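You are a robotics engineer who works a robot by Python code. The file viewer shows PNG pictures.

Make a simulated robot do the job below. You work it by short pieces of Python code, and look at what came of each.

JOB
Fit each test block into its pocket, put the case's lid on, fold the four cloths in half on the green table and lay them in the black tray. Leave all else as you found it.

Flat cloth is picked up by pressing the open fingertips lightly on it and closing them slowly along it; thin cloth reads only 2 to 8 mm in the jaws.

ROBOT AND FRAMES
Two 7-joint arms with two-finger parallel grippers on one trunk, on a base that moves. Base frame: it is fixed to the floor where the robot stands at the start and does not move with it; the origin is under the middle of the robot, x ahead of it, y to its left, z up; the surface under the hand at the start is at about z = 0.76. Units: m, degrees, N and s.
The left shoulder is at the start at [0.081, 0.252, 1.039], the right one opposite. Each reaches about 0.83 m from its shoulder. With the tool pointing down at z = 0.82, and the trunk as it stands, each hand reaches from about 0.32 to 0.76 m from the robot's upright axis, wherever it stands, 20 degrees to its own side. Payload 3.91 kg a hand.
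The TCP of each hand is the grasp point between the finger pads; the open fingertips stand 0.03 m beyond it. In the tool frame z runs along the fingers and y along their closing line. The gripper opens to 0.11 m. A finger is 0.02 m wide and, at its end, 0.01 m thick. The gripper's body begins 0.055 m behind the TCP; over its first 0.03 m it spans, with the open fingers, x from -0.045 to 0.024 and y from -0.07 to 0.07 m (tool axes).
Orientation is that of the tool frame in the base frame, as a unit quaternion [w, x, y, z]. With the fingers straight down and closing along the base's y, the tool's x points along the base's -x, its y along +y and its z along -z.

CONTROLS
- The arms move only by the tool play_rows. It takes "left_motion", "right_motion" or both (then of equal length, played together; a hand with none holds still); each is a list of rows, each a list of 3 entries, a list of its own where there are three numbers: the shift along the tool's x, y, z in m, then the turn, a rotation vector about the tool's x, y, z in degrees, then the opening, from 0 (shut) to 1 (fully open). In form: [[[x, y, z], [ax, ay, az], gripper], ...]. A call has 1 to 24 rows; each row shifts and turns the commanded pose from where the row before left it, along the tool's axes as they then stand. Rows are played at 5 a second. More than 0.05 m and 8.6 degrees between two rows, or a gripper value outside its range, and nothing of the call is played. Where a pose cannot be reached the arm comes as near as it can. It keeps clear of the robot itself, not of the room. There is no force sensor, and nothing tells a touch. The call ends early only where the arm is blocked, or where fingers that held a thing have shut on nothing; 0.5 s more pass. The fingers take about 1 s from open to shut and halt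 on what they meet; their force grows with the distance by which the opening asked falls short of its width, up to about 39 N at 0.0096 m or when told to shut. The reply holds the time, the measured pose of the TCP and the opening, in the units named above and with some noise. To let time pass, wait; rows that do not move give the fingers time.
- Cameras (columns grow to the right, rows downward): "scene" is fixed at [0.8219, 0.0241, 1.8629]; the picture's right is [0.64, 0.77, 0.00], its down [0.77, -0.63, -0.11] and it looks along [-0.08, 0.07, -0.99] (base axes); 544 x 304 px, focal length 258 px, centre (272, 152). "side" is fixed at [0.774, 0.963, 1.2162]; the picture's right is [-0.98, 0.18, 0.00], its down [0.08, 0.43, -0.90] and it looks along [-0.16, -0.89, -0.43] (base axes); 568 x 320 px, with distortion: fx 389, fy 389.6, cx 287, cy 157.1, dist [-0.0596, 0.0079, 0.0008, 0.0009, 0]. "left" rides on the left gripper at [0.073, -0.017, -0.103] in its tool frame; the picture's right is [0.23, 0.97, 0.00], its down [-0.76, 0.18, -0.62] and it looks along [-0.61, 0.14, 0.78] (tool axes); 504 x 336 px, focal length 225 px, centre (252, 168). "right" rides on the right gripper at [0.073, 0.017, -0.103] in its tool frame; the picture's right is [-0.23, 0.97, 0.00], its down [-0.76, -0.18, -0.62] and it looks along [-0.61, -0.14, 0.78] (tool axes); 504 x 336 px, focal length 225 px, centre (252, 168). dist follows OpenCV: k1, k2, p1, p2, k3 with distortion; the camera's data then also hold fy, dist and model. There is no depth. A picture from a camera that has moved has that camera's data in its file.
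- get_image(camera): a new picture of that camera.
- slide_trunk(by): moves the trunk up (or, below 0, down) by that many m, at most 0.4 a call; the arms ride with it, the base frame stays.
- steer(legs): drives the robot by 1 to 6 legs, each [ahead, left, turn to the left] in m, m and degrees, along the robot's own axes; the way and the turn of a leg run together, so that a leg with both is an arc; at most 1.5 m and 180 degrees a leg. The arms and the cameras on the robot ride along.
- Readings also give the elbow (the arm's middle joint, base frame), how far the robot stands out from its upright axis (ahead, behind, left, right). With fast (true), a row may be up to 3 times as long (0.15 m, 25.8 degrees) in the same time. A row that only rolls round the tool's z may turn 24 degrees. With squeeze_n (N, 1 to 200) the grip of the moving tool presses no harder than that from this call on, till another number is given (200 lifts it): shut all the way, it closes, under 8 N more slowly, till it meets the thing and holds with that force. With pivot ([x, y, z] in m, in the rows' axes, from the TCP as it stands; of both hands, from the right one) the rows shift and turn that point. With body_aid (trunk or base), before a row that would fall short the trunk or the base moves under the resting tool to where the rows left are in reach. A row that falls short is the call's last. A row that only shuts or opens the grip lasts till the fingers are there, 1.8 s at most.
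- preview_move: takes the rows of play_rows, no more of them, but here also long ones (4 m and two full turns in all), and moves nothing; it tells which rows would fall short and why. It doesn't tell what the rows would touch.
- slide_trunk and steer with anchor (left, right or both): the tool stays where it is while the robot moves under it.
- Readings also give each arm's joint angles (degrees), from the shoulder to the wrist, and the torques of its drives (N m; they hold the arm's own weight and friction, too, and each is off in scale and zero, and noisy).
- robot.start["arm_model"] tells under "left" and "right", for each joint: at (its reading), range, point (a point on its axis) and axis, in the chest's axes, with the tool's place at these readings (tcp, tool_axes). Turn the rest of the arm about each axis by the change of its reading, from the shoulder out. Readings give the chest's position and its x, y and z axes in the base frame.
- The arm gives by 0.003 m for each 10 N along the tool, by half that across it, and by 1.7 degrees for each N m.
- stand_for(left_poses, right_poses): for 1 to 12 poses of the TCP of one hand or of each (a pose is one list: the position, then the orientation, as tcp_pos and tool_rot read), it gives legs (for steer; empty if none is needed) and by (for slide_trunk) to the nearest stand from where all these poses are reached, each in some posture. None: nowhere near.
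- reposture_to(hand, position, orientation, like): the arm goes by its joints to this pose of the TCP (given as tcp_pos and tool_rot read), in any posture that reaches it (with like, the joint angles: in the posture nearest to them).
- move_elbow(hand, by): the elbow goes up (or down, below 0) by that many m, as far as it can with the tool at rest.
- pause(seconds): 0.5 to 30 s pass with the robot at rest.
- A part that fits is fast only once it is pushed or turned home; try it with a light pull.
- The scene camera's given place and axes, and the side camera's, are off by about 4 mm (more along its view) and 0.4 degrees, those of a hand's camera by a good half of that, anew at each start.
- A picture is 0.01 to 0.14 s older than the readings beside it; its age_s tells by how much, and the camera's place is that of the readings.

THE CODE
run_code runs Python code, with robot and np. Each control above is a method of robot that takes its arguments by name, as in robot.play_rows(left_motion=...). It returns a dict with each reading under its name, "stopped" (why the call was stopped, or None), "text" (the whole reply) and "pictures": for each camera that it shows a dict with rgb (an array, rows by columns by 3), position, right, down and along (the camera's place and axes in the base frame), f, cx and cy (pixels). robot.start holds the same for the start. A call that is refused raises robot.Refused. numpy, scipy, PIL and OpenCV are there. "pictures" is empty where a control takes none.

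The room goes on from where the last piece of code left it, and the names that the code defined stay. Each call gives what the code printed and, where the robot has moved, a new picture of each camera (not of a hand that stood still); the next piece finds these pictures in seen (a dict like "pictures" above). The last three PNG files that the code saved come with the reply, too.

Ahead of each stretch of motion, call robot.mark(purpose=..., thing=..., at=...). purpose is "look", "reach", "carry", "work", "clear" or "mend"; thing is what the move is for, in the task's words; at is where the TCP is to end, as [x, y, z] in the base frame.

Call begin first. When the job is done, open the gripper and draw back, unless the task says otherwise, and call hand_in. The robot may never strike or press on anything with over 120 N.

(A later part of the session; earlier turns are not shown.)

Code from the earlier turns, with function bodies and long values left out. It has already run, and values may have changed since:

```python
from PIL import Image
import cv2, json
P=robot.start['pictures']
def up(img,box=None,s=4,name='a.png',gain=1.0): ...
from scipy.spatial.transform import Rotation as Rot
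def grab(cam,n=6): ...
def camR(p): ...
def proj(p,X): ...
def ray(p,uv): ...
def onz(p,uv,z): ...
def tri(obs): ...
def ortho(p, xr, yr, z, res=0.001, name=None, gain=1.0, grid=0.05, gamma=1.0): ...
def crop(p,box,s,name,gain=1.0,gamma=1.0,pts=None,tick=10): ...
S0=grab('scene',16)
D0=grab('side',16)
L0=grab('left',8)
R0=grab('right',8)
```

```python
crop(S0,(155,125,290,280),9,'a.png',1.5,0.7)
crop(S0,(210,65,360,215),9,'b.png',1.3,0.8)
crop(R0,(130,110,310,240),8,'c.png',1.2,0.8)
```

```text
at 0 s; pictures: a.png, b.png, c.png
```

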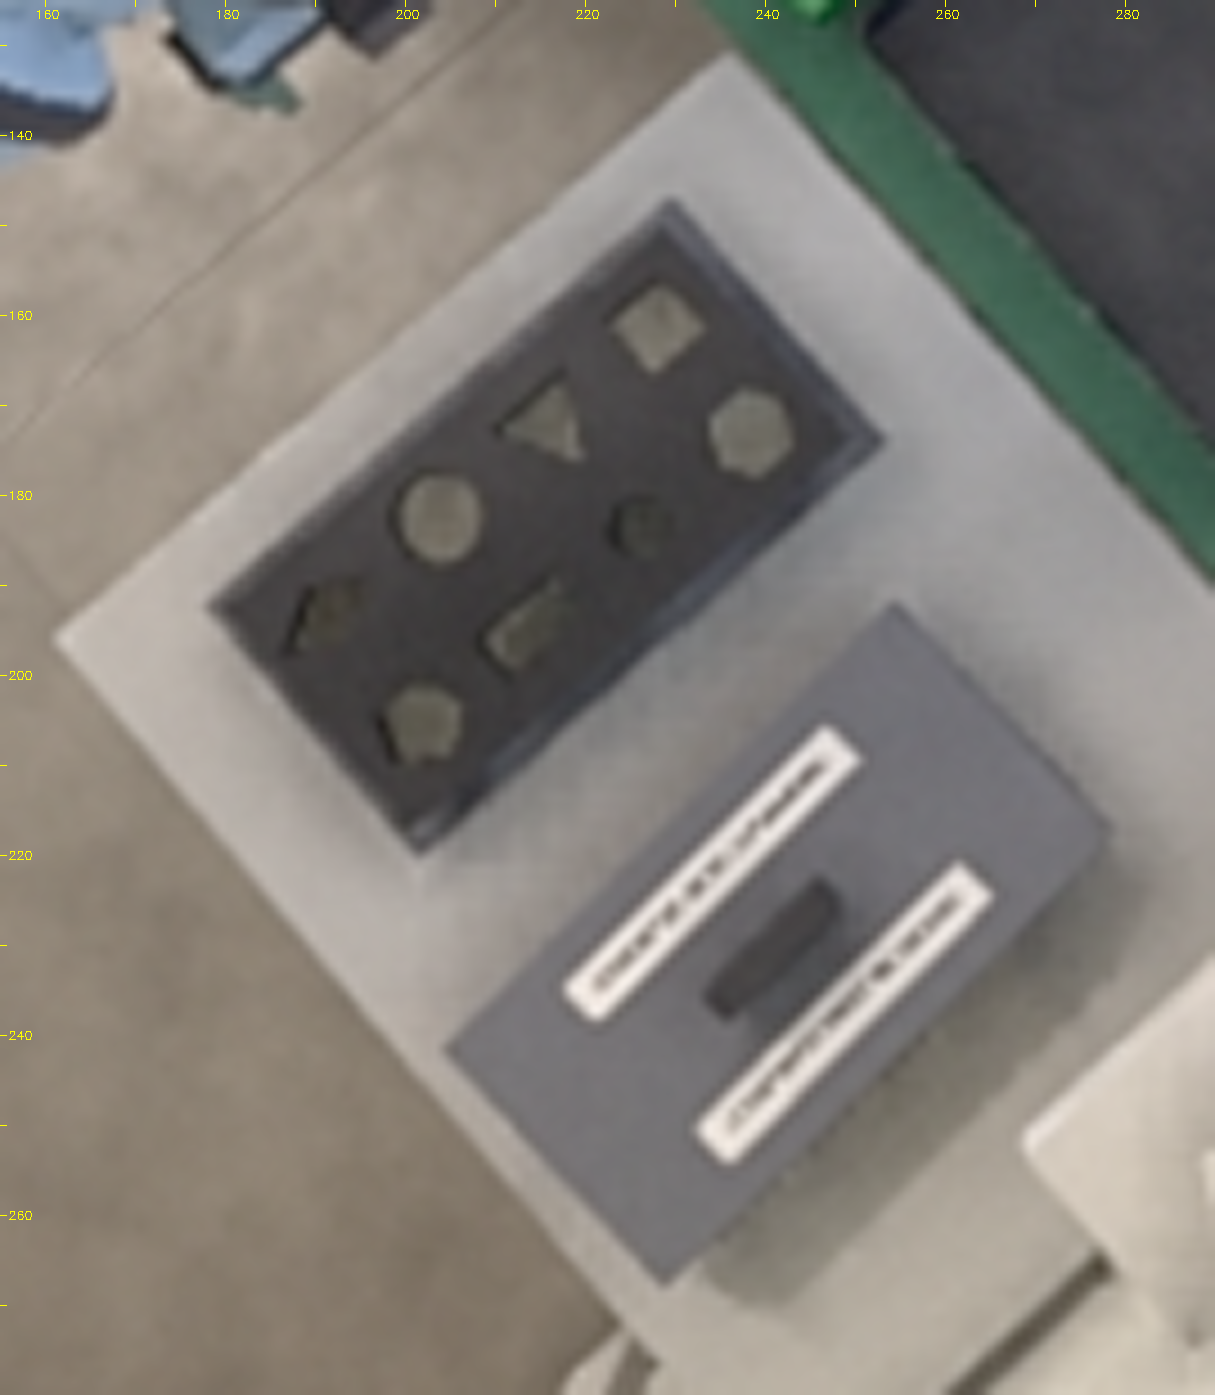

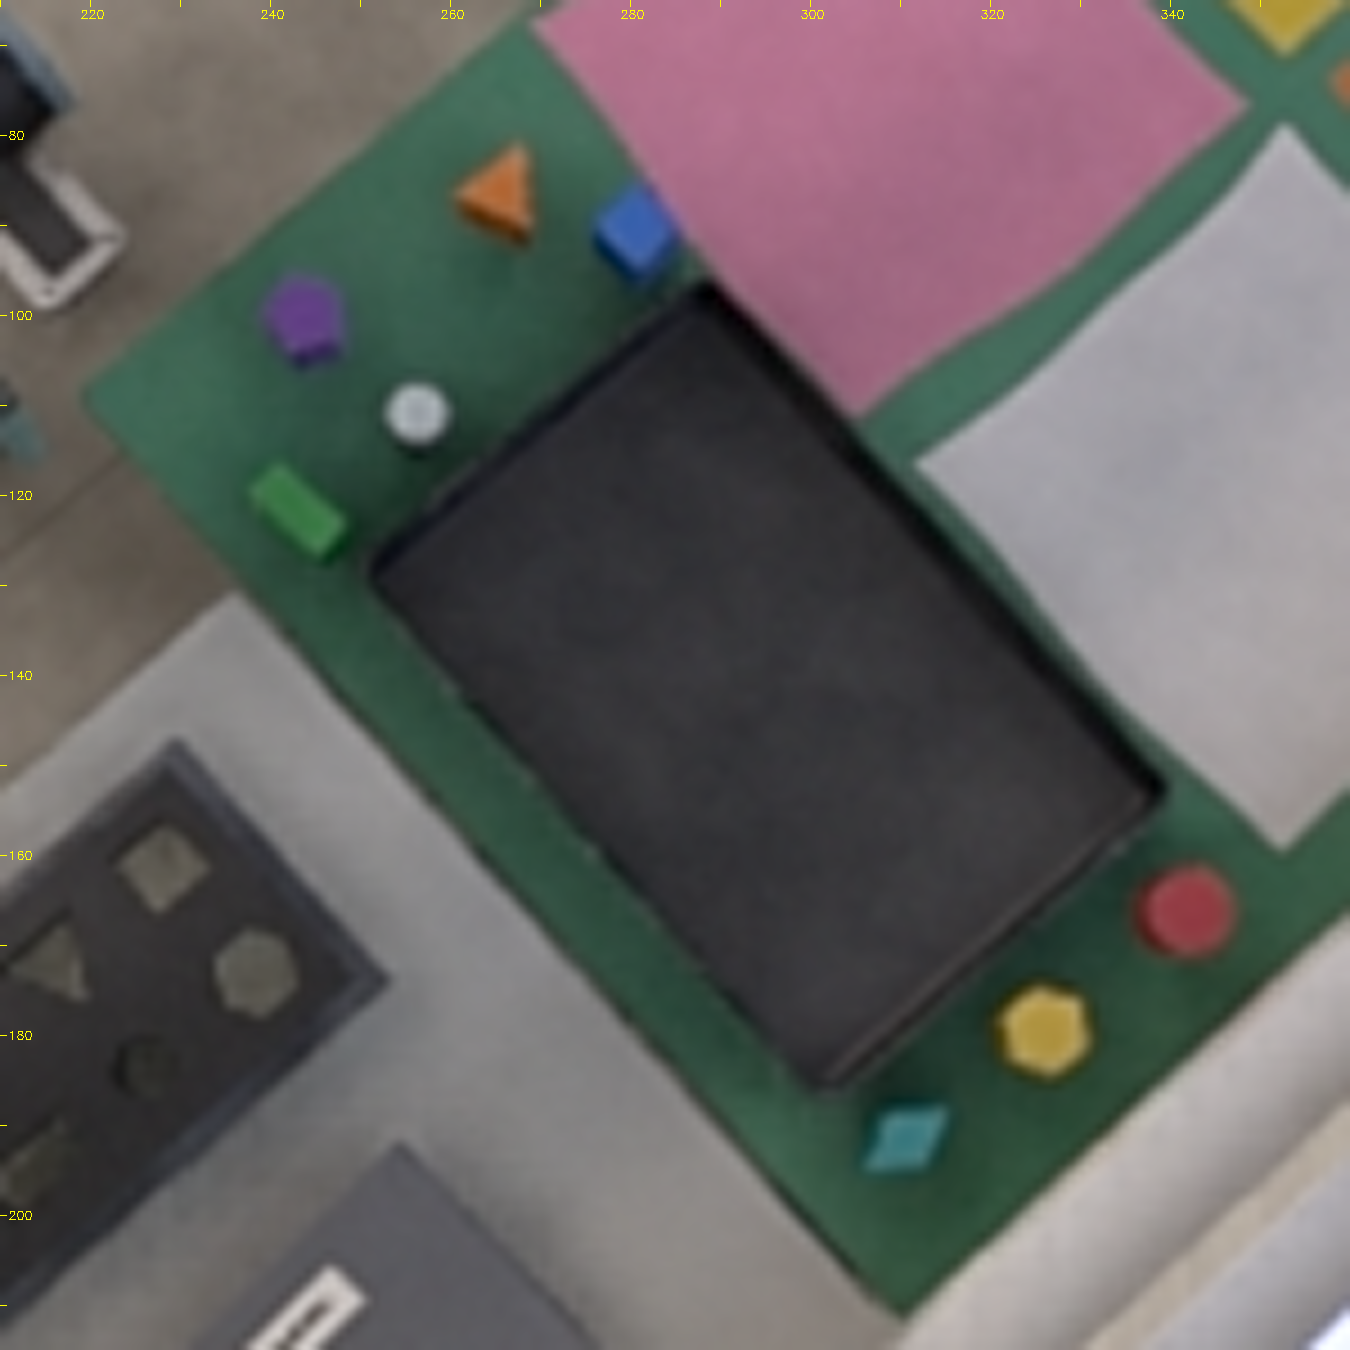

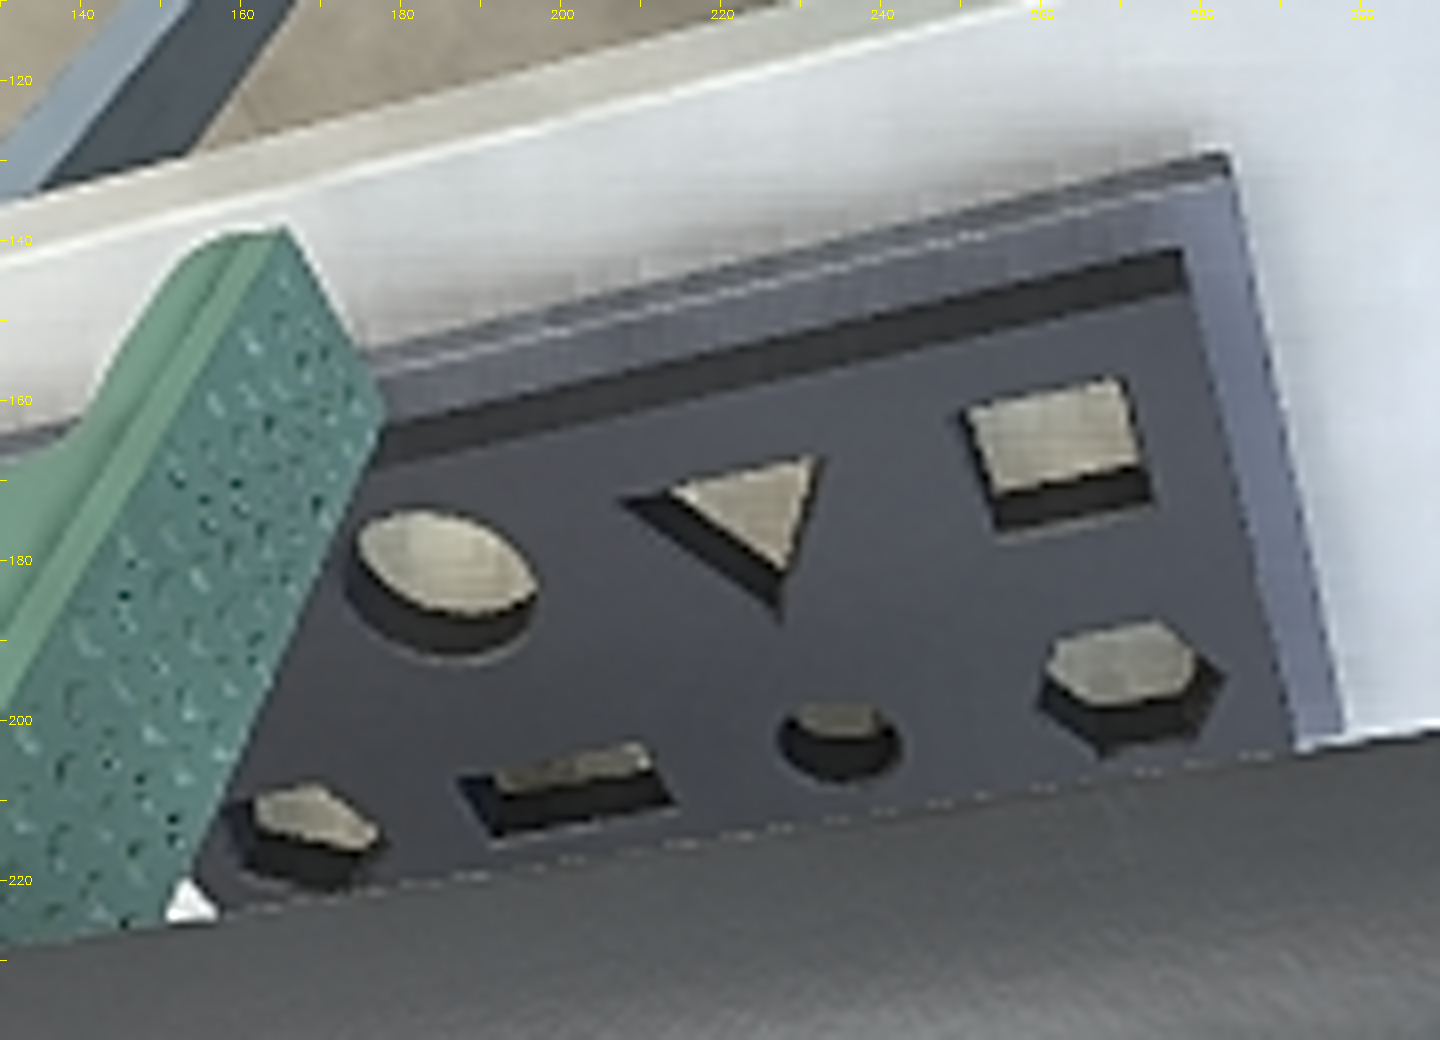

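```python
np.set_printoptions(precision=4,suppress=True,linewidth=160)
def T(name,*obs):
    X,e=tri([(p,np.array(uv,float)) for p,uv in obs]); print(name,X,[list(a) for a in np.array(e).tolist()]); return X
sd=lambda x,y:(280+x/11,135+y/11)
sb=lambda x,y:(210+x/9,65+y/9)
sa=lambda x,y:(155+x/9,125+y/9)
sc=lambda x,y:(130+x/7,90+y/7)
se=lambda x,y:(100+x/11,150+y/11)
l5=lambda x,y:(x/5,y/5)
r8=lambda x,y:(130+x/8,110+y/8)
r3=lambda x,y:(60+x/3,y/3)
T('green corner',(L0,(36.6,19.4)),(S0,(218.9,108.9)),(D0,(349.1,153.5)))
T('white NL',(L0,(63.6,113.4)),(R0,(325.7,93.3)),(S0,(236.1,130.6)))
T('white NL',(L0,(63.6,113.4)),(R0,(325.7,93.3)))
T('white NR',(R0,(72.3,156.7)),(S0,(160.8,195.9)),(D0,(275.7,108)))
T('base top NL',(R0,(284,132.3)),(S0,(229.4,146.9)),(D0,(286,143.1)))
T('base bot NL',(R0,(283.4,129)),(D0,(286,146.6)))
T('ins top NL',(R0,(278.5,146.3)),(D0,(281.1,135.1)),(L0,l5(18,685)))
T('ins top NL',(R0,(278.5,146.3)),(D0,(281.1,135.1)))
T('ins bot NL',(R0,(277.8,141)),(D0,(281.1,141.4)))
T('blue top',(L0,l5(1190,748)),(D0,sd(700,655)),(S0,sb(640,185)))
T('blue bot',(L0,l5(1193,690)),(D0,sd(692,812)))
T('blue top2',(L0,l5(1090,742)),(D0,sd(637,575)))
T('blue top3',(L0,l5(1180,828)),(D0,sd(553,678)))
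T('blue top4',(L0,l5(1085,822)),(D0,sd(497,598)))
T('tri a',(L0,l5(965,545)),(D0,sd(830,455)))
T('tri b',(L0,l5(1113,582)),(D0,sd(885,547)))
T('tri c',(L0,l5(1018,672)),(D0,sd(692,515)))
T('white top',(R0,r3(1135,240)),(D0,sd(402,308)),(S0,sb(417,412)))
T('green a',(R0,r3(962,225)),(D0,sd(430,183)),(L0,l5(405,583)))
T('green b',(R0,r3(968,322)),(D0,sd(250,205)),(L0,l5(465,722)))
T('red top',(D0,se(357,632)),(S0,sb(1190,912)))
T('yellow top',(D0,se(440,396)),(S0,sb(1046,1030)))
T('teal top',(D0,se(512,214)),(S0,sb(907,1137)))
T('lid NL',(D0,sc(548,298)),(S0,sa(895,600)))
T('lid FL',(D0,sc(190,338)),(S0,sa(1115,828)))
T('lid NR',(D0,sc(500,95)),(S0,sa(443,1048)))
T('lid FR',(D0,sc(205,121)),(S0,sa(665,1288)))
T('handle L',(D0,sc(360,170)),(S0,sa(830,888)))
T('handle R',(D0,sc(352,118)),(S0,sa(713,1010)))
T('pink NR',(L0,(269,75)),(D0,sd(1247,815)),(S0,sb(533,25)))
T('pink FR',(L0,l5(1160,1002)),(D0,(60+645/3,80+422/3)),(S0,sb(858,422)))
T('tray NL top',(L0,l5(1135,897)),(D0,sd(403,630)),(S0,sb(708,280)))
T('tray FL top',(D0,se(592,660)),(S0,sb(1165,790)))
T('tray FR top',(D0,se(685,140)),(S0,sb(825,1092)))
T('tray NR top',(D0,sd(165,175)),(S0,sb(368,570)))
```

```text
green corner [0.4335 0.0422 0.7613] [[1.2, 2.2], [-0.3, 0.1], [0.7, 0.1]]
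white NL [0.5571 0.0381 0.7595] [[0.7, 1.0], [1.6, -1.5], [-0.5, 0.5]]
white NL [0.5583 0.0359 0.7576] [[0.1, 0.8], [-0.3, -0.9]]
white NR [ 0.573  -0.3803  0.7612] [[1.3, 0.5], [-0.2, 0.3], [0.6, -0.0]]
base top NL [ 0.598  -0.0273  0.7751] [[1.3, 0.2], [-0.3, 0.4], [0.4, 0.1]]
base bot NL [ 0.5987 -0.029   0.7637] [[-0.0, 0.3], [0.1, 0.1]]
ins top NL [ 0.6067 -0.0424  0.7899] [[-1.7, -1.5], [1.4, 1.4], [-1.4, 5.0]]
ins top NL [ 0.6093 -0.041   0.7938] [[-0.2, 1.3], [0.6, 0.4]]
ins bot NL [ 0.6105 -0.0405  0.7756] [[-0.1, 0.5], [0.2, 0.1]]
blue top [0.5369 0.3082 0.7996] [[1.1, 1.3], [0.6, 0.3], [-0.5, 0.4]]
blue bot [0.5366 0.3056 0.7637] [[-0.0, 0.0], [0.0, 0.0]]
blue top2 [0.5403 0.2764 0.7992] [[-0.3, 0.3], [0.2, 0.2]]
blue top3 [0.5665 0.3086 0.7985] [[-0.1, 0.1], [0.1, 0.1]]
blue top4 [0.5697 0.2792 0.7993] [[0.1, -0.1], [-0.1, -0.0]]
tri a [0.4866 0.2357 0.7984] [[-0.5, 0.6], [0.4, 0.3]]
tri b [0.4886 0.2752 0.799 ] [[-0.8, 0.8], [0.6, 0.4]]
tri c [0.5219 0.2532 0.7979] [[-0.2, 0.3], [0.2, 0.1]]
white top [0.556  0.1567 0.7986] [[2.8, 0.1], [0.6, 0.4], [-0.3, 0.7]]
green a [0.5334 0.0883 0.7967] [[-0.7, -1.2], [0.1, -0.1], [0.5, 1.3]]
green b [0.5767 0.0951 0.7972] [[-0.8, 0.2], [0.5, 0.2], [0.2, 0.9]]
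red top [0.9612 0.2833 0.8006] [[-0.7, 0.0], [-0.3, -0.2]]
yellow top [0.9598 0.1974 0.8001] [[-0.6, 0.0], [-0.2, -0.2]]
teal top [0.9568 0.1175 0.7989] [[-0.3, 0.0], [-0.1, -0.1]]
lid NL [ 0.8122 -0.0595  0.8102] [[0.2, -0.0], [0.1, 0.1]]
lid FL [ 0.951  -0.0479  0.8084] [[-0.3, 0.0], [-0.2, -0.2]]
lid NR [ 0.8366 -0.3367  0.8076] [[0.2, -0.0], [0.1, 0.2]]
lid FR [ 0.9769 -0.325   0.8071] [[-0.2, -0.0], [-0.1, -0.1]]
handle L [ 0.8895 -0.1572  0.8349] [[0.0, -0.0], [0.0, 0.0]]
handle R [ 0.8973 -0.2282  0.8351] [[0.1, -0.0], [0.0, 0.1]]
pink NR [0.4319 0.3291 0.7656] [[1.1, 1.5], [0.9, 0.0], [-0.4, 0.5]]
pink FR [0.6846 0.3227 0.7633] [[1.3, 0.8], [-0.5, 0.2], [-0.8, 0.2]]
tray NL top [0.5936 0.3012 0.8064] [[1.2, 1.4], [0.2, 0.5], [-0.7, 0.2]]
tray FL top [0.9135 0.3103 0.8071] [[0.6, -0.0], [0.2, 0.2]]
tray FR top [0.9193 0.1018 0.8055] [[0.7, -0.0], [0.3, 0.3]]
tray NR top [0.5989 0.094  0.8062] [[-0.4, 0.1], [-0.1, -0.2]]
at 0 s; pictures: none, as the robot has not moved
```

```python
crop(D0,(0,0,200,320),4,'a.png',1.2,0.8)
crop(D0,(280,0,568,320),4,'b.png',1.3,0.7)
crop(S0,(0,0,300,180),5,'c.png',1.4,0.7)
```

```text
at 0 s; pictures: a.png, b.png, c.png
```

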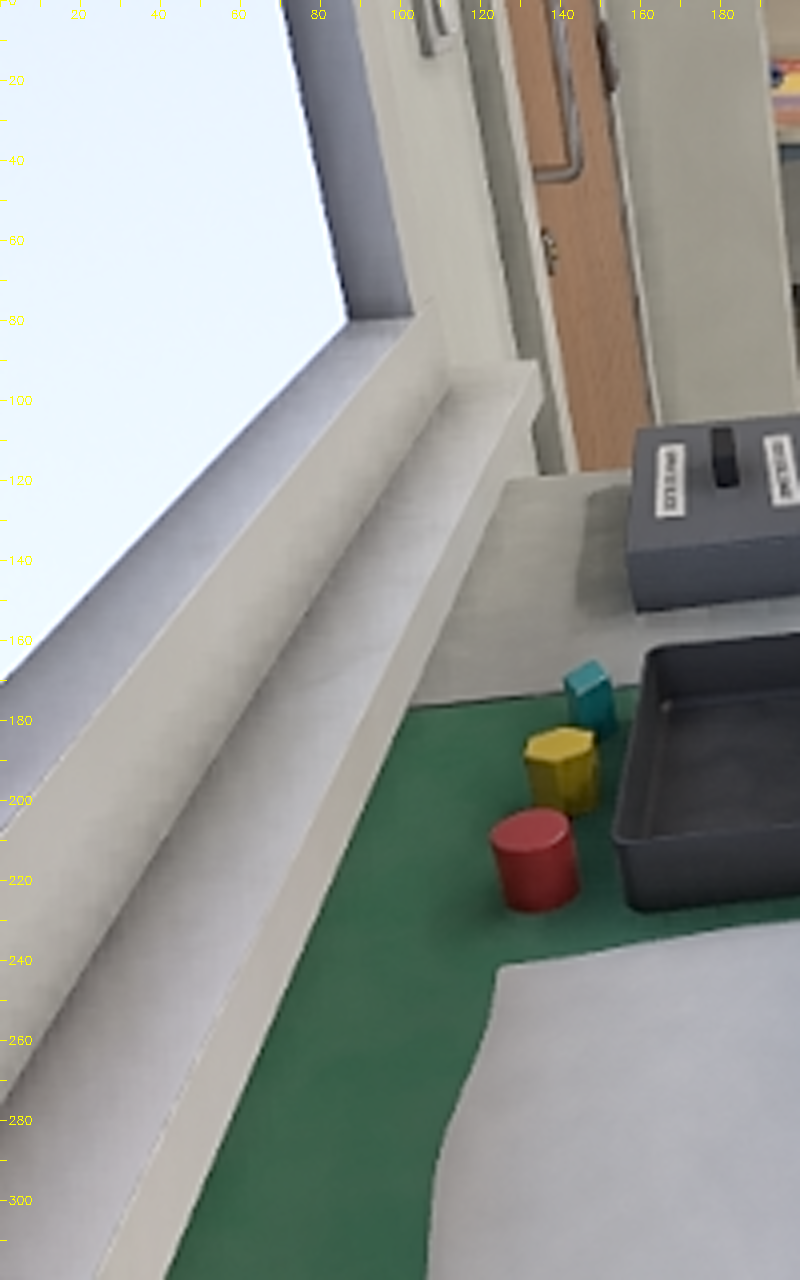

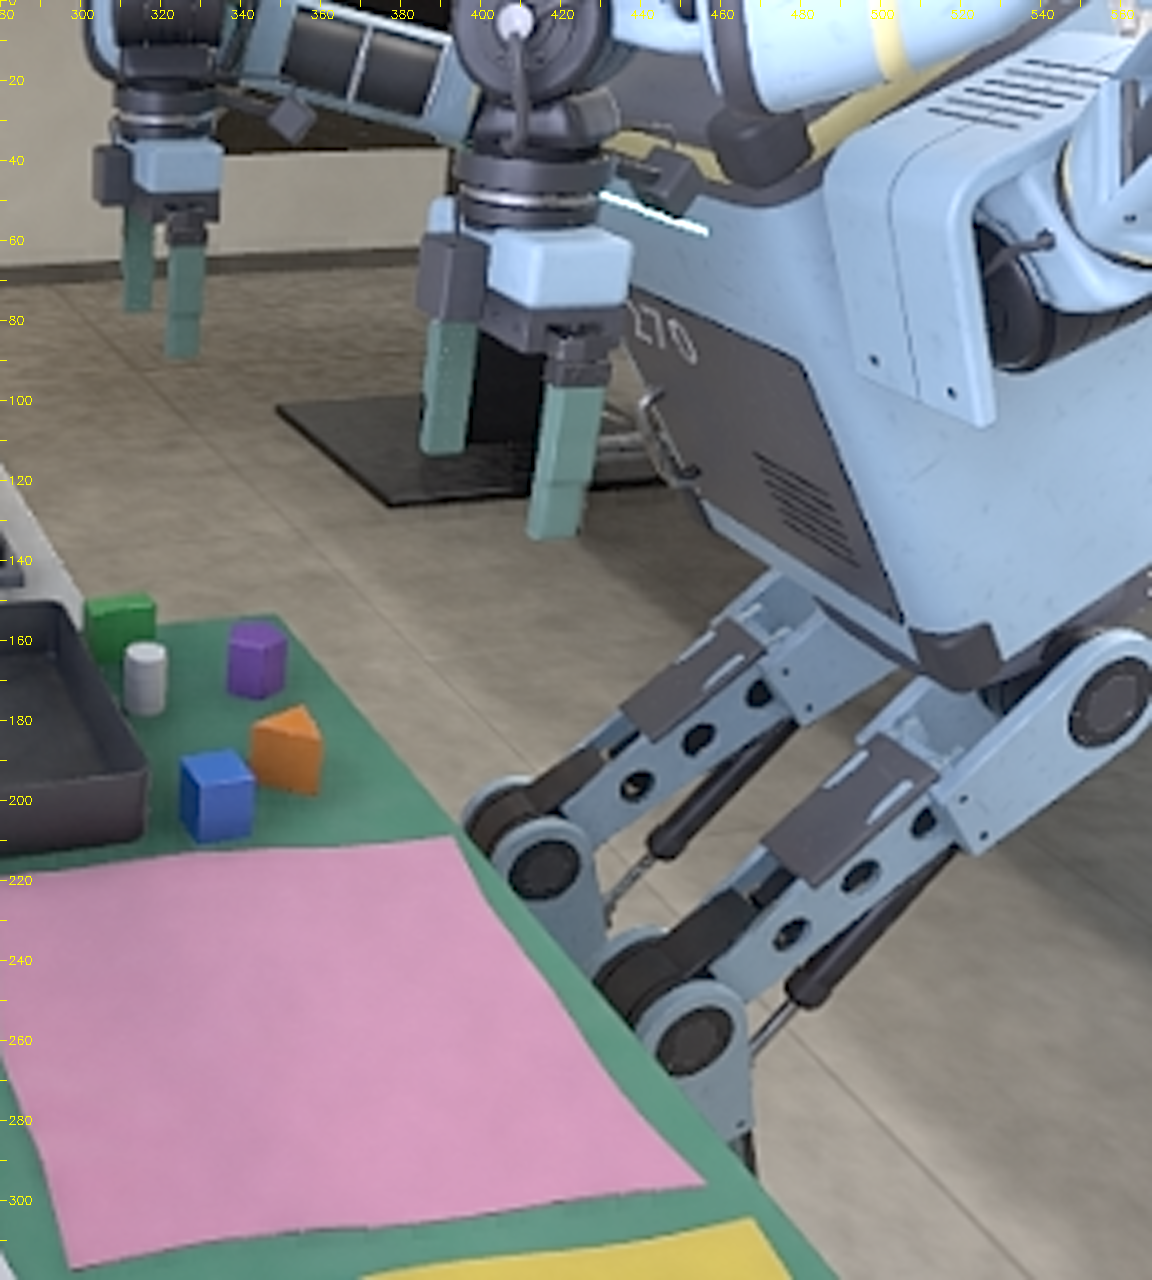

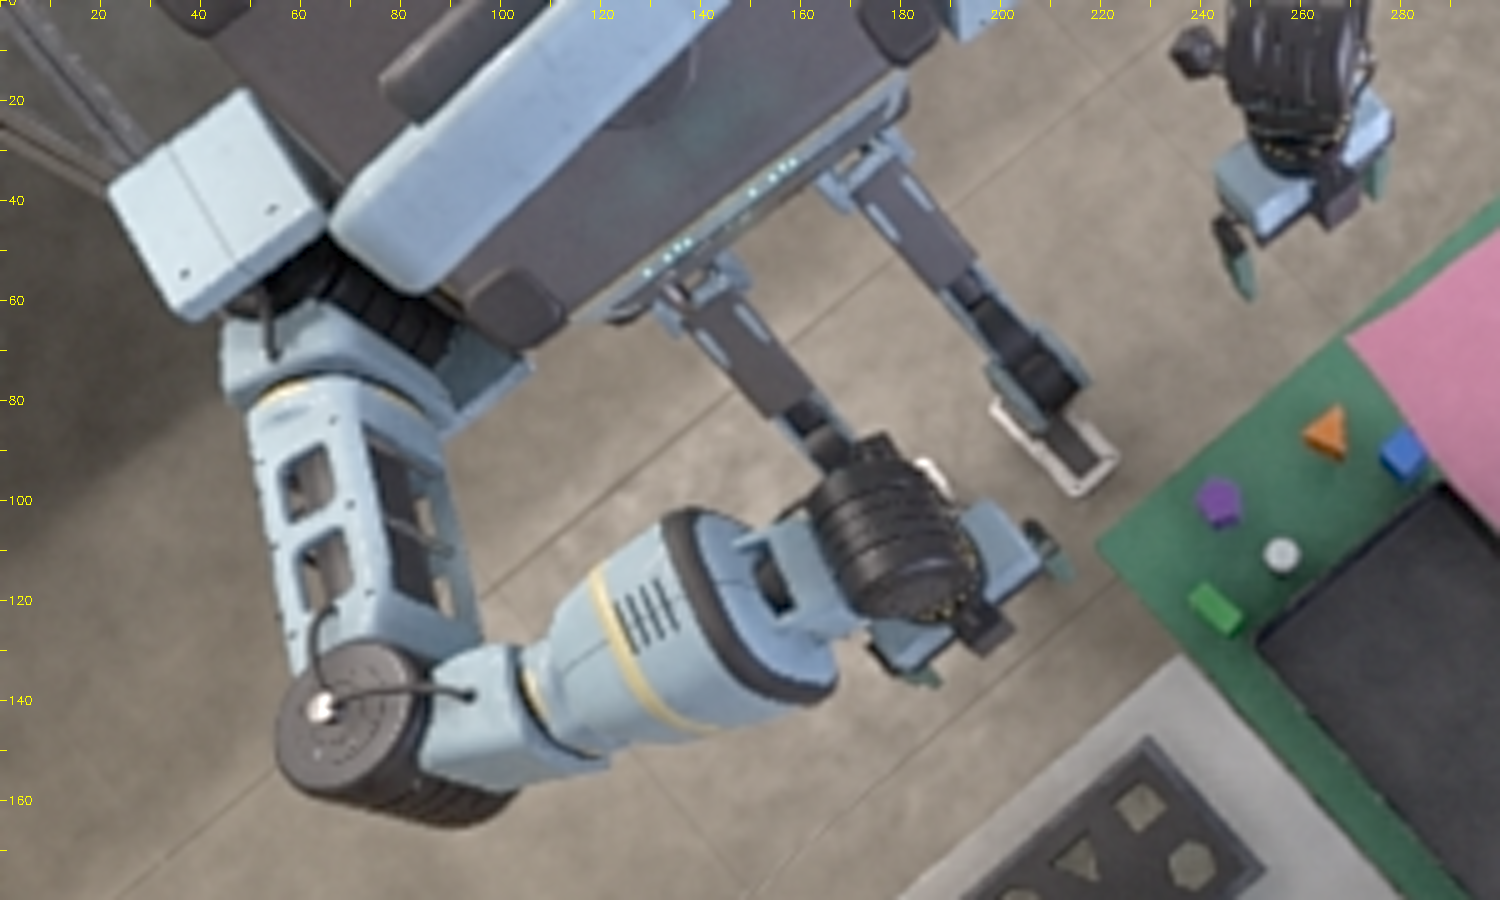

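```python
T('sill corner top',(D0,(535/4,360/4)),(S0,(268.3,251.7)))
T('frame corner',(D0,(348/4,320/4)),(S0,(150+645/4,1022/4)))
T('knee L',(D0,(280+640/4,990/4)),(S0,(1050/5,380/5)))
for uv in [(540/4,400/4),(100/4,1275/4),(165/4,1279/4),(410/4,710/4)]:
    d=ray(D0,uv); 
    print(uv,[ (D0['position']+d*(x-D0['position'][0])/d[0]).round(3) for x in (0.98,0.99,1.0,1.01)])
print('legs', onz(R0,r3(405,190),0),onz(R0,r3(640,110),0),onz(L0,l5(960,75),0), onz(L0,(370,58),0))
print('foot',onz(S0,(1080/5,495/5),0.02),onz(S0,(1118/5,458/5),0.02))
print('chest', [onz(S0,(750/5,210/5),z) for z in (0.8,0.9,1.0)])
T('handle bar L', (D0,(280+700/4,475/4)),(S0,(900/5,85/5)))
T('top chest',(D0,(280+705/4,232/4)),(S0,(795/5,165/5)))
down=[0,0,1,0]
for nm,pos in dict(red=[0.961,0.283,0.80],yel=[0.96,0.197,0.8],teal=[0.957,0.117,0.8],lid=[0.893,-0.193,0.84],pk=[0.65,-0.27,0.82],blue=[0.553,0.293,0.8]).items():
    for h in('left','right'):
        r=robot.stand_for(**{h+'_poses':[pos+down]})
        print(nm,h,r['text'] if r else r)
```

```text
sill corner top [ 1.0087 -0.1458  0.9185] [[0.8, 0.0], [0.4, 0.4]]
frame corner [ 1.094  -0.0336  0.9806] [[-0.1, -0.0], [-0.1, -0.1]]
knee L [0.1507 0.1277 0.4643] [[0.8, -0.2], [0.2, 0.4]]
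(135.0, 100.0) [array([0.98 , 0.003, 0.933]), array([ 0.99 , -0.044,  0.92 ]), array([ 1.   , -0.09 ,  0.906]), array([ 1.01 , -0.137,  0.892])]
(25.0, 318.75) [array([0.98 , 0.661, 0.916]), array([0.99 , 0.646, 0.901]), array([1.   , 0.631, 0.886]), array([1.01 , 0.617, 0.872])]
(41.25, 319.75) [array([0.98 , 0.638, 0.889]), array([0.99 , 0.622, 0.873]), array([1.   , 0.606, 0.857]), array([1.01 , 0.591, 0.842])]
(102.5, 177.5) [array([0.98 , 0.35 , 0.905]), array([0.99, 0.32, 0.89]), array([1.   , 0.29 , 0.875]), array([1.01 , 0.261, 0.86 ])]
legs [ 0.6247 -0.3478  0.    ] [0.6021 0.0075 0.    ] [0.4771 0.0693 0.    ] [0.4623 0.8444 0.    ]
foot [0.1007 0.0867 0.02  ] [0.0924 0.1648 0.02  ]
chest [array([ 0.022 , -0.0026,  0.8   ]), array([ 0.0973, -0.0001,  0.9   ]), array([0.1725, 0.0024, 1.    ])]
handle bar L [0.1513 0.137  0.9062] [[17.6, -9.8], [5.4, 13.1]]
top chest [0.1696 0.0489 1.0134] [[-2.0, 1.1], [-0.6, -1.7]]
red left legs: [[0.375, 0.375, 0.0], [0.0, 0.0, -30.0]]
by: 0.1
red right legs: [[0.375, 0.45, 0.0]]
by: 0.0
yel left legs: [[0.3, -0.225, 0.0], [0.0, 0.0, -30.0]]
by: -0.1
yel right legs: [[0.375, 0.375, 0.0]]
by: 0.0
teal left legs: [[0.3, -0.225, 0.0], [0.0, 0.0, -15.0]]
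by: -0.1
teal right legs: [[0.375, 0.375, 0.0]]
by: 0.0
lid left legs: [[0.3, -0.225, 0.0], [0.0, 0.0, -15.0]]
by: 0.0
lid right legs: [[0.225, -0.15, 0.0], [0.0, 0.0, 30.0]]
by: 0.0
pk left legs: [[0.225, -0.15, 0.0]]
by: 0.0
pk right legs: [[0.075, 0.0, 0.0]]
by: 0.0
blue left legs: []
by: 0.0
blue right legs: [[0.15, 0.15, 0.0]]
by: 0.0
at 0 s; pictures: scene, side
```

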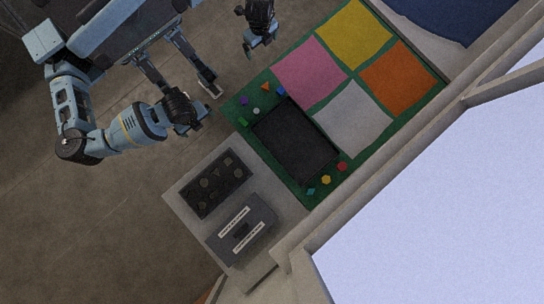

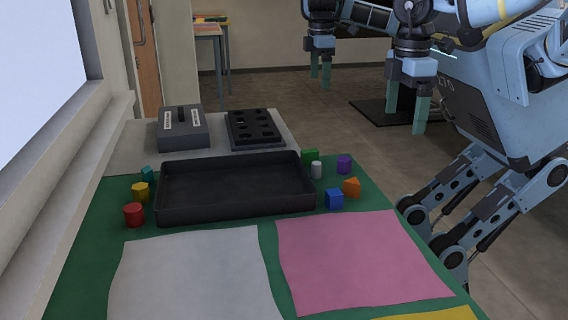

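```python
import time
from scipy.optimize import least_squares
AM=robot.start['arm_model']
def fk_chest(h,q):
    m=AM[h]; R=np.eye(3); t=np.zeros(3); pts=[]; axs=[]
    for i in range(7):
        p=np.array(m['point'][i]); a=np.array(m['axis'][i]); a=a/np.linalg.norm(a)
        pts.append(R@p+t); axs.append(R@a)
        Ri=Rot.from_rotvec(a*np.radians(q[i]-m['at'][i])).as_matrix()
        t=R@(p-Ri@p)+t; R=R@Ri
    return R@np.array(m['tcp'])+t, R@np.array(m['tool_axes']).T, np.array(pts), np.array(axs)
def q2R(q): return Rot.from_quat([q[1],q[2],q[3],q[0]]).as_matrix()
def R2q(R):
    q=Rot.from_matrix(R).as_quat(); return [float(q[3]),float(q[0]),float(q[1]),float(q[2])]
CH0=np.array(robot.start['chest position']); CR0=np.array(robot.start['chest axes']).T
for h in('left','right'):
    p,R,pts,_=fk_chest(h,robot.start[h+'_joint angles'])
    print(CH0+CR0@p, robot.start[h+'_tcp_pos'], R2q(CR0@R), CH0+CR0@pts[3], CH0+CR0@pts[1])
    R=np.array(AM[h]['tool_axes']); print(R2q(CR0@R))
# pockets from R0
zi=0.793
for nm,pp in dict(sq=[(957,402),(1122,372),(1155,503),(997,538)],tr=[(617,497),(828,452),(780,618)],rect=[(456,778),(645,740),(680,808),(490,843)]).items():
    W=np.array([onz(R0,r8(*a),zi) for a in pp]); print(nm,W[:,:2].mean(0),np.linalg.norm(W-np.roll(W,1,0),axis=1))
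ortho(R0,(0.58,0.77),(-0.32,-0.01),zi,0.00025,'a.png',1.4,0.02,0.7)
ortho(S0,(0.58,0.77),(-0.32,-0.01),zi,0.00025,'b.png',2.2,0.02,0.8)
```

```text
[0.4216 0.3026 0.9757] [0.4214, 0.3022, 0.9757] [-0.002747204556490774, 0.0016935568595114632, 0.9999937005420225, -0.001477703813426925] [0.195  0.5013 1.2305] [0.0808 0.2521 1.0393]
[-0.5508153426574799, 0.002249416810015909, 0.8346233593701828, -0.001116427681780013]
[ 0.4974 -0.0536  0.9642] [0.497, -0.0532, 0.9636] [0.002351544992826105, 0.0012216540591363674, 0.9999863088772871, -0.00451218965532121] [ 0.394  -0.3403  1.1149] [ 0.0808 -0.2519  1.0393]
[-0.5549029857775674, 0.00042588934858495397, 0.8319043521711559, -0.004200456176797511]
sq [ 0.6399 -0.071 ] [0.0351 0.0317 0.033  0.0326]
tr [ 0.643  -0.1362] [0.0445 0.0439 0.0462]
rect [ 0.7115 -0.2003] [0.0232 0.0463 0.0236 0.0478]
at 0 s; pictures: a.png, b.png
```

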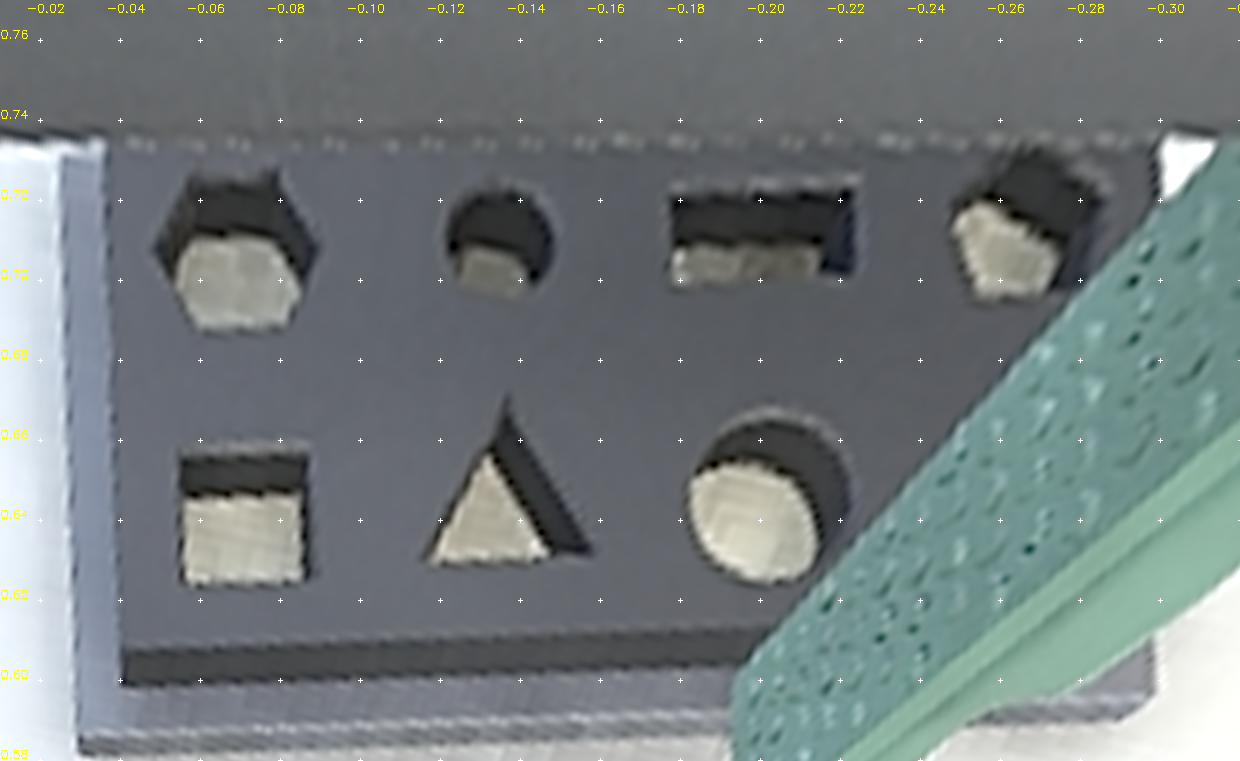

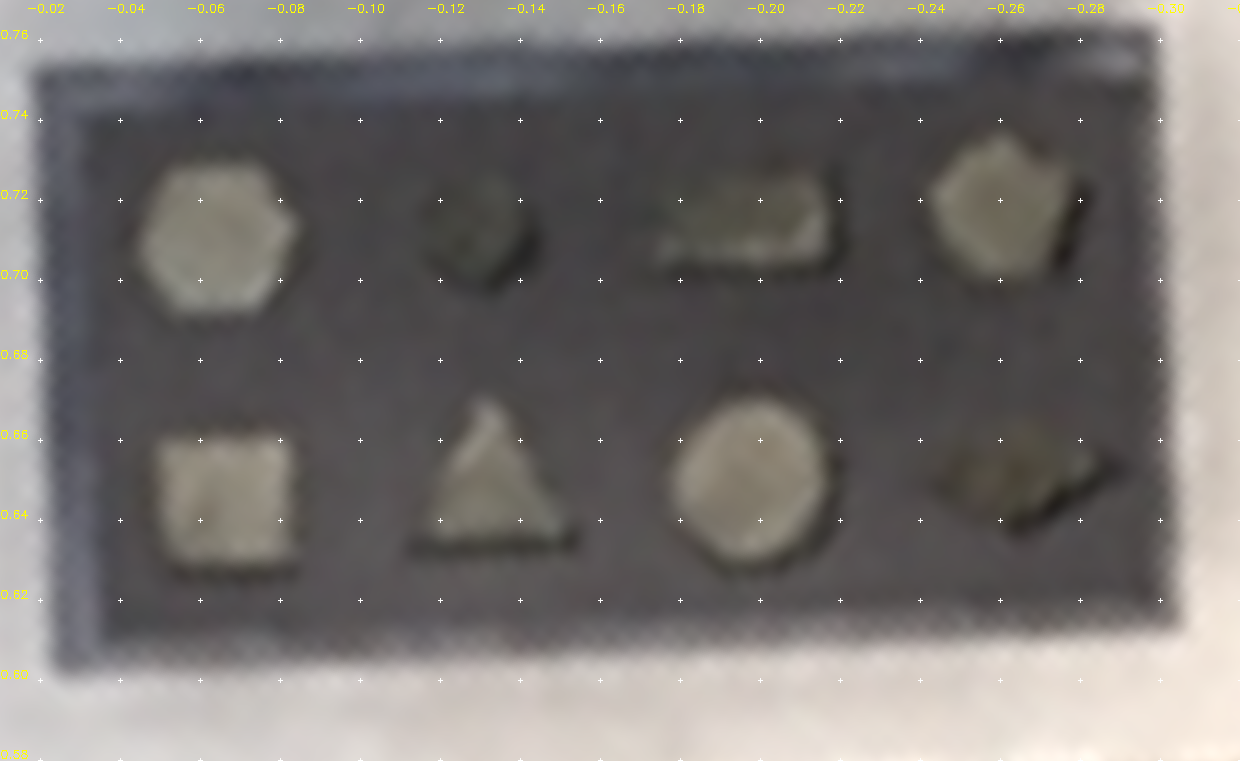

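```python
r=robot.get_image(camera='side'); print(r.keys())
def boxe(x0,x1,y0,y1,z0,z1):
    c=np.array([[x,y,z] for x in(x0,x1) for y in(y0,y1) for z in(z0,z1)])
    return [c[[0,1,3,2]],c[[4,5,7,6]],c[[0,1,5,4]],c[[2,3,7,6]]]
def circ(r,z,n=24,c=(0,0)):
    a=np.linspace(0,2*np.pi,n,endpoint=False); return np.stack([c[0]+r*np.cos(a),c[1]+r*np.sin(a),np.full(n,z)],1)
def gmodel(w):
    L=[]
    L+=boxe(-0.01,0.01,w/2,w/2+0.01,0,0.03)+boxe(-0.01,0.01,-w/2-0.01,-w/2,0,0.03)
    L+=boxe(-0.024,0.024,-0.055,0.055,-0.095,-0.055)+boxe(-0.045,-0.024,-0.015,0.015,-0.095,-0.06)
    L+=[circ(0.033,-0.1),circ(0.033,-0.13)]
    return L
st=robot.start
pl=[];ps=[]
for h in('left','right'):
    p=np.array(st[h+'_tcp_pos']);R=q2R(st[h+'_tool_rot'])
    pl+=[proj(D0,p+a@R.T) for a in gmodel(0.11)]
    ps+=[proj(S0,p+a@R.T) for a in gmodel(0.11)]
crop(D0,(290,0,480,150),7,'a.png',1.3,0.7,pl)
crop(S0,(150,0,300,150),8,'b.png',1.3,0.7,ps)
p=np.array(st['right_tcp_pos']);R=q2R(st['right_tool_rot'])
crop(R0,(0,60,504,336),3,'c.png',1.1,0.8,[proj(R0,p+a@R.T) for a in gmodel(0.11)[:8]])
```

```text
dict_keys(['stopped', 'text', 'taken', 'pictures'])
at 0 s; pictures: a.png, b.png, c.png
```

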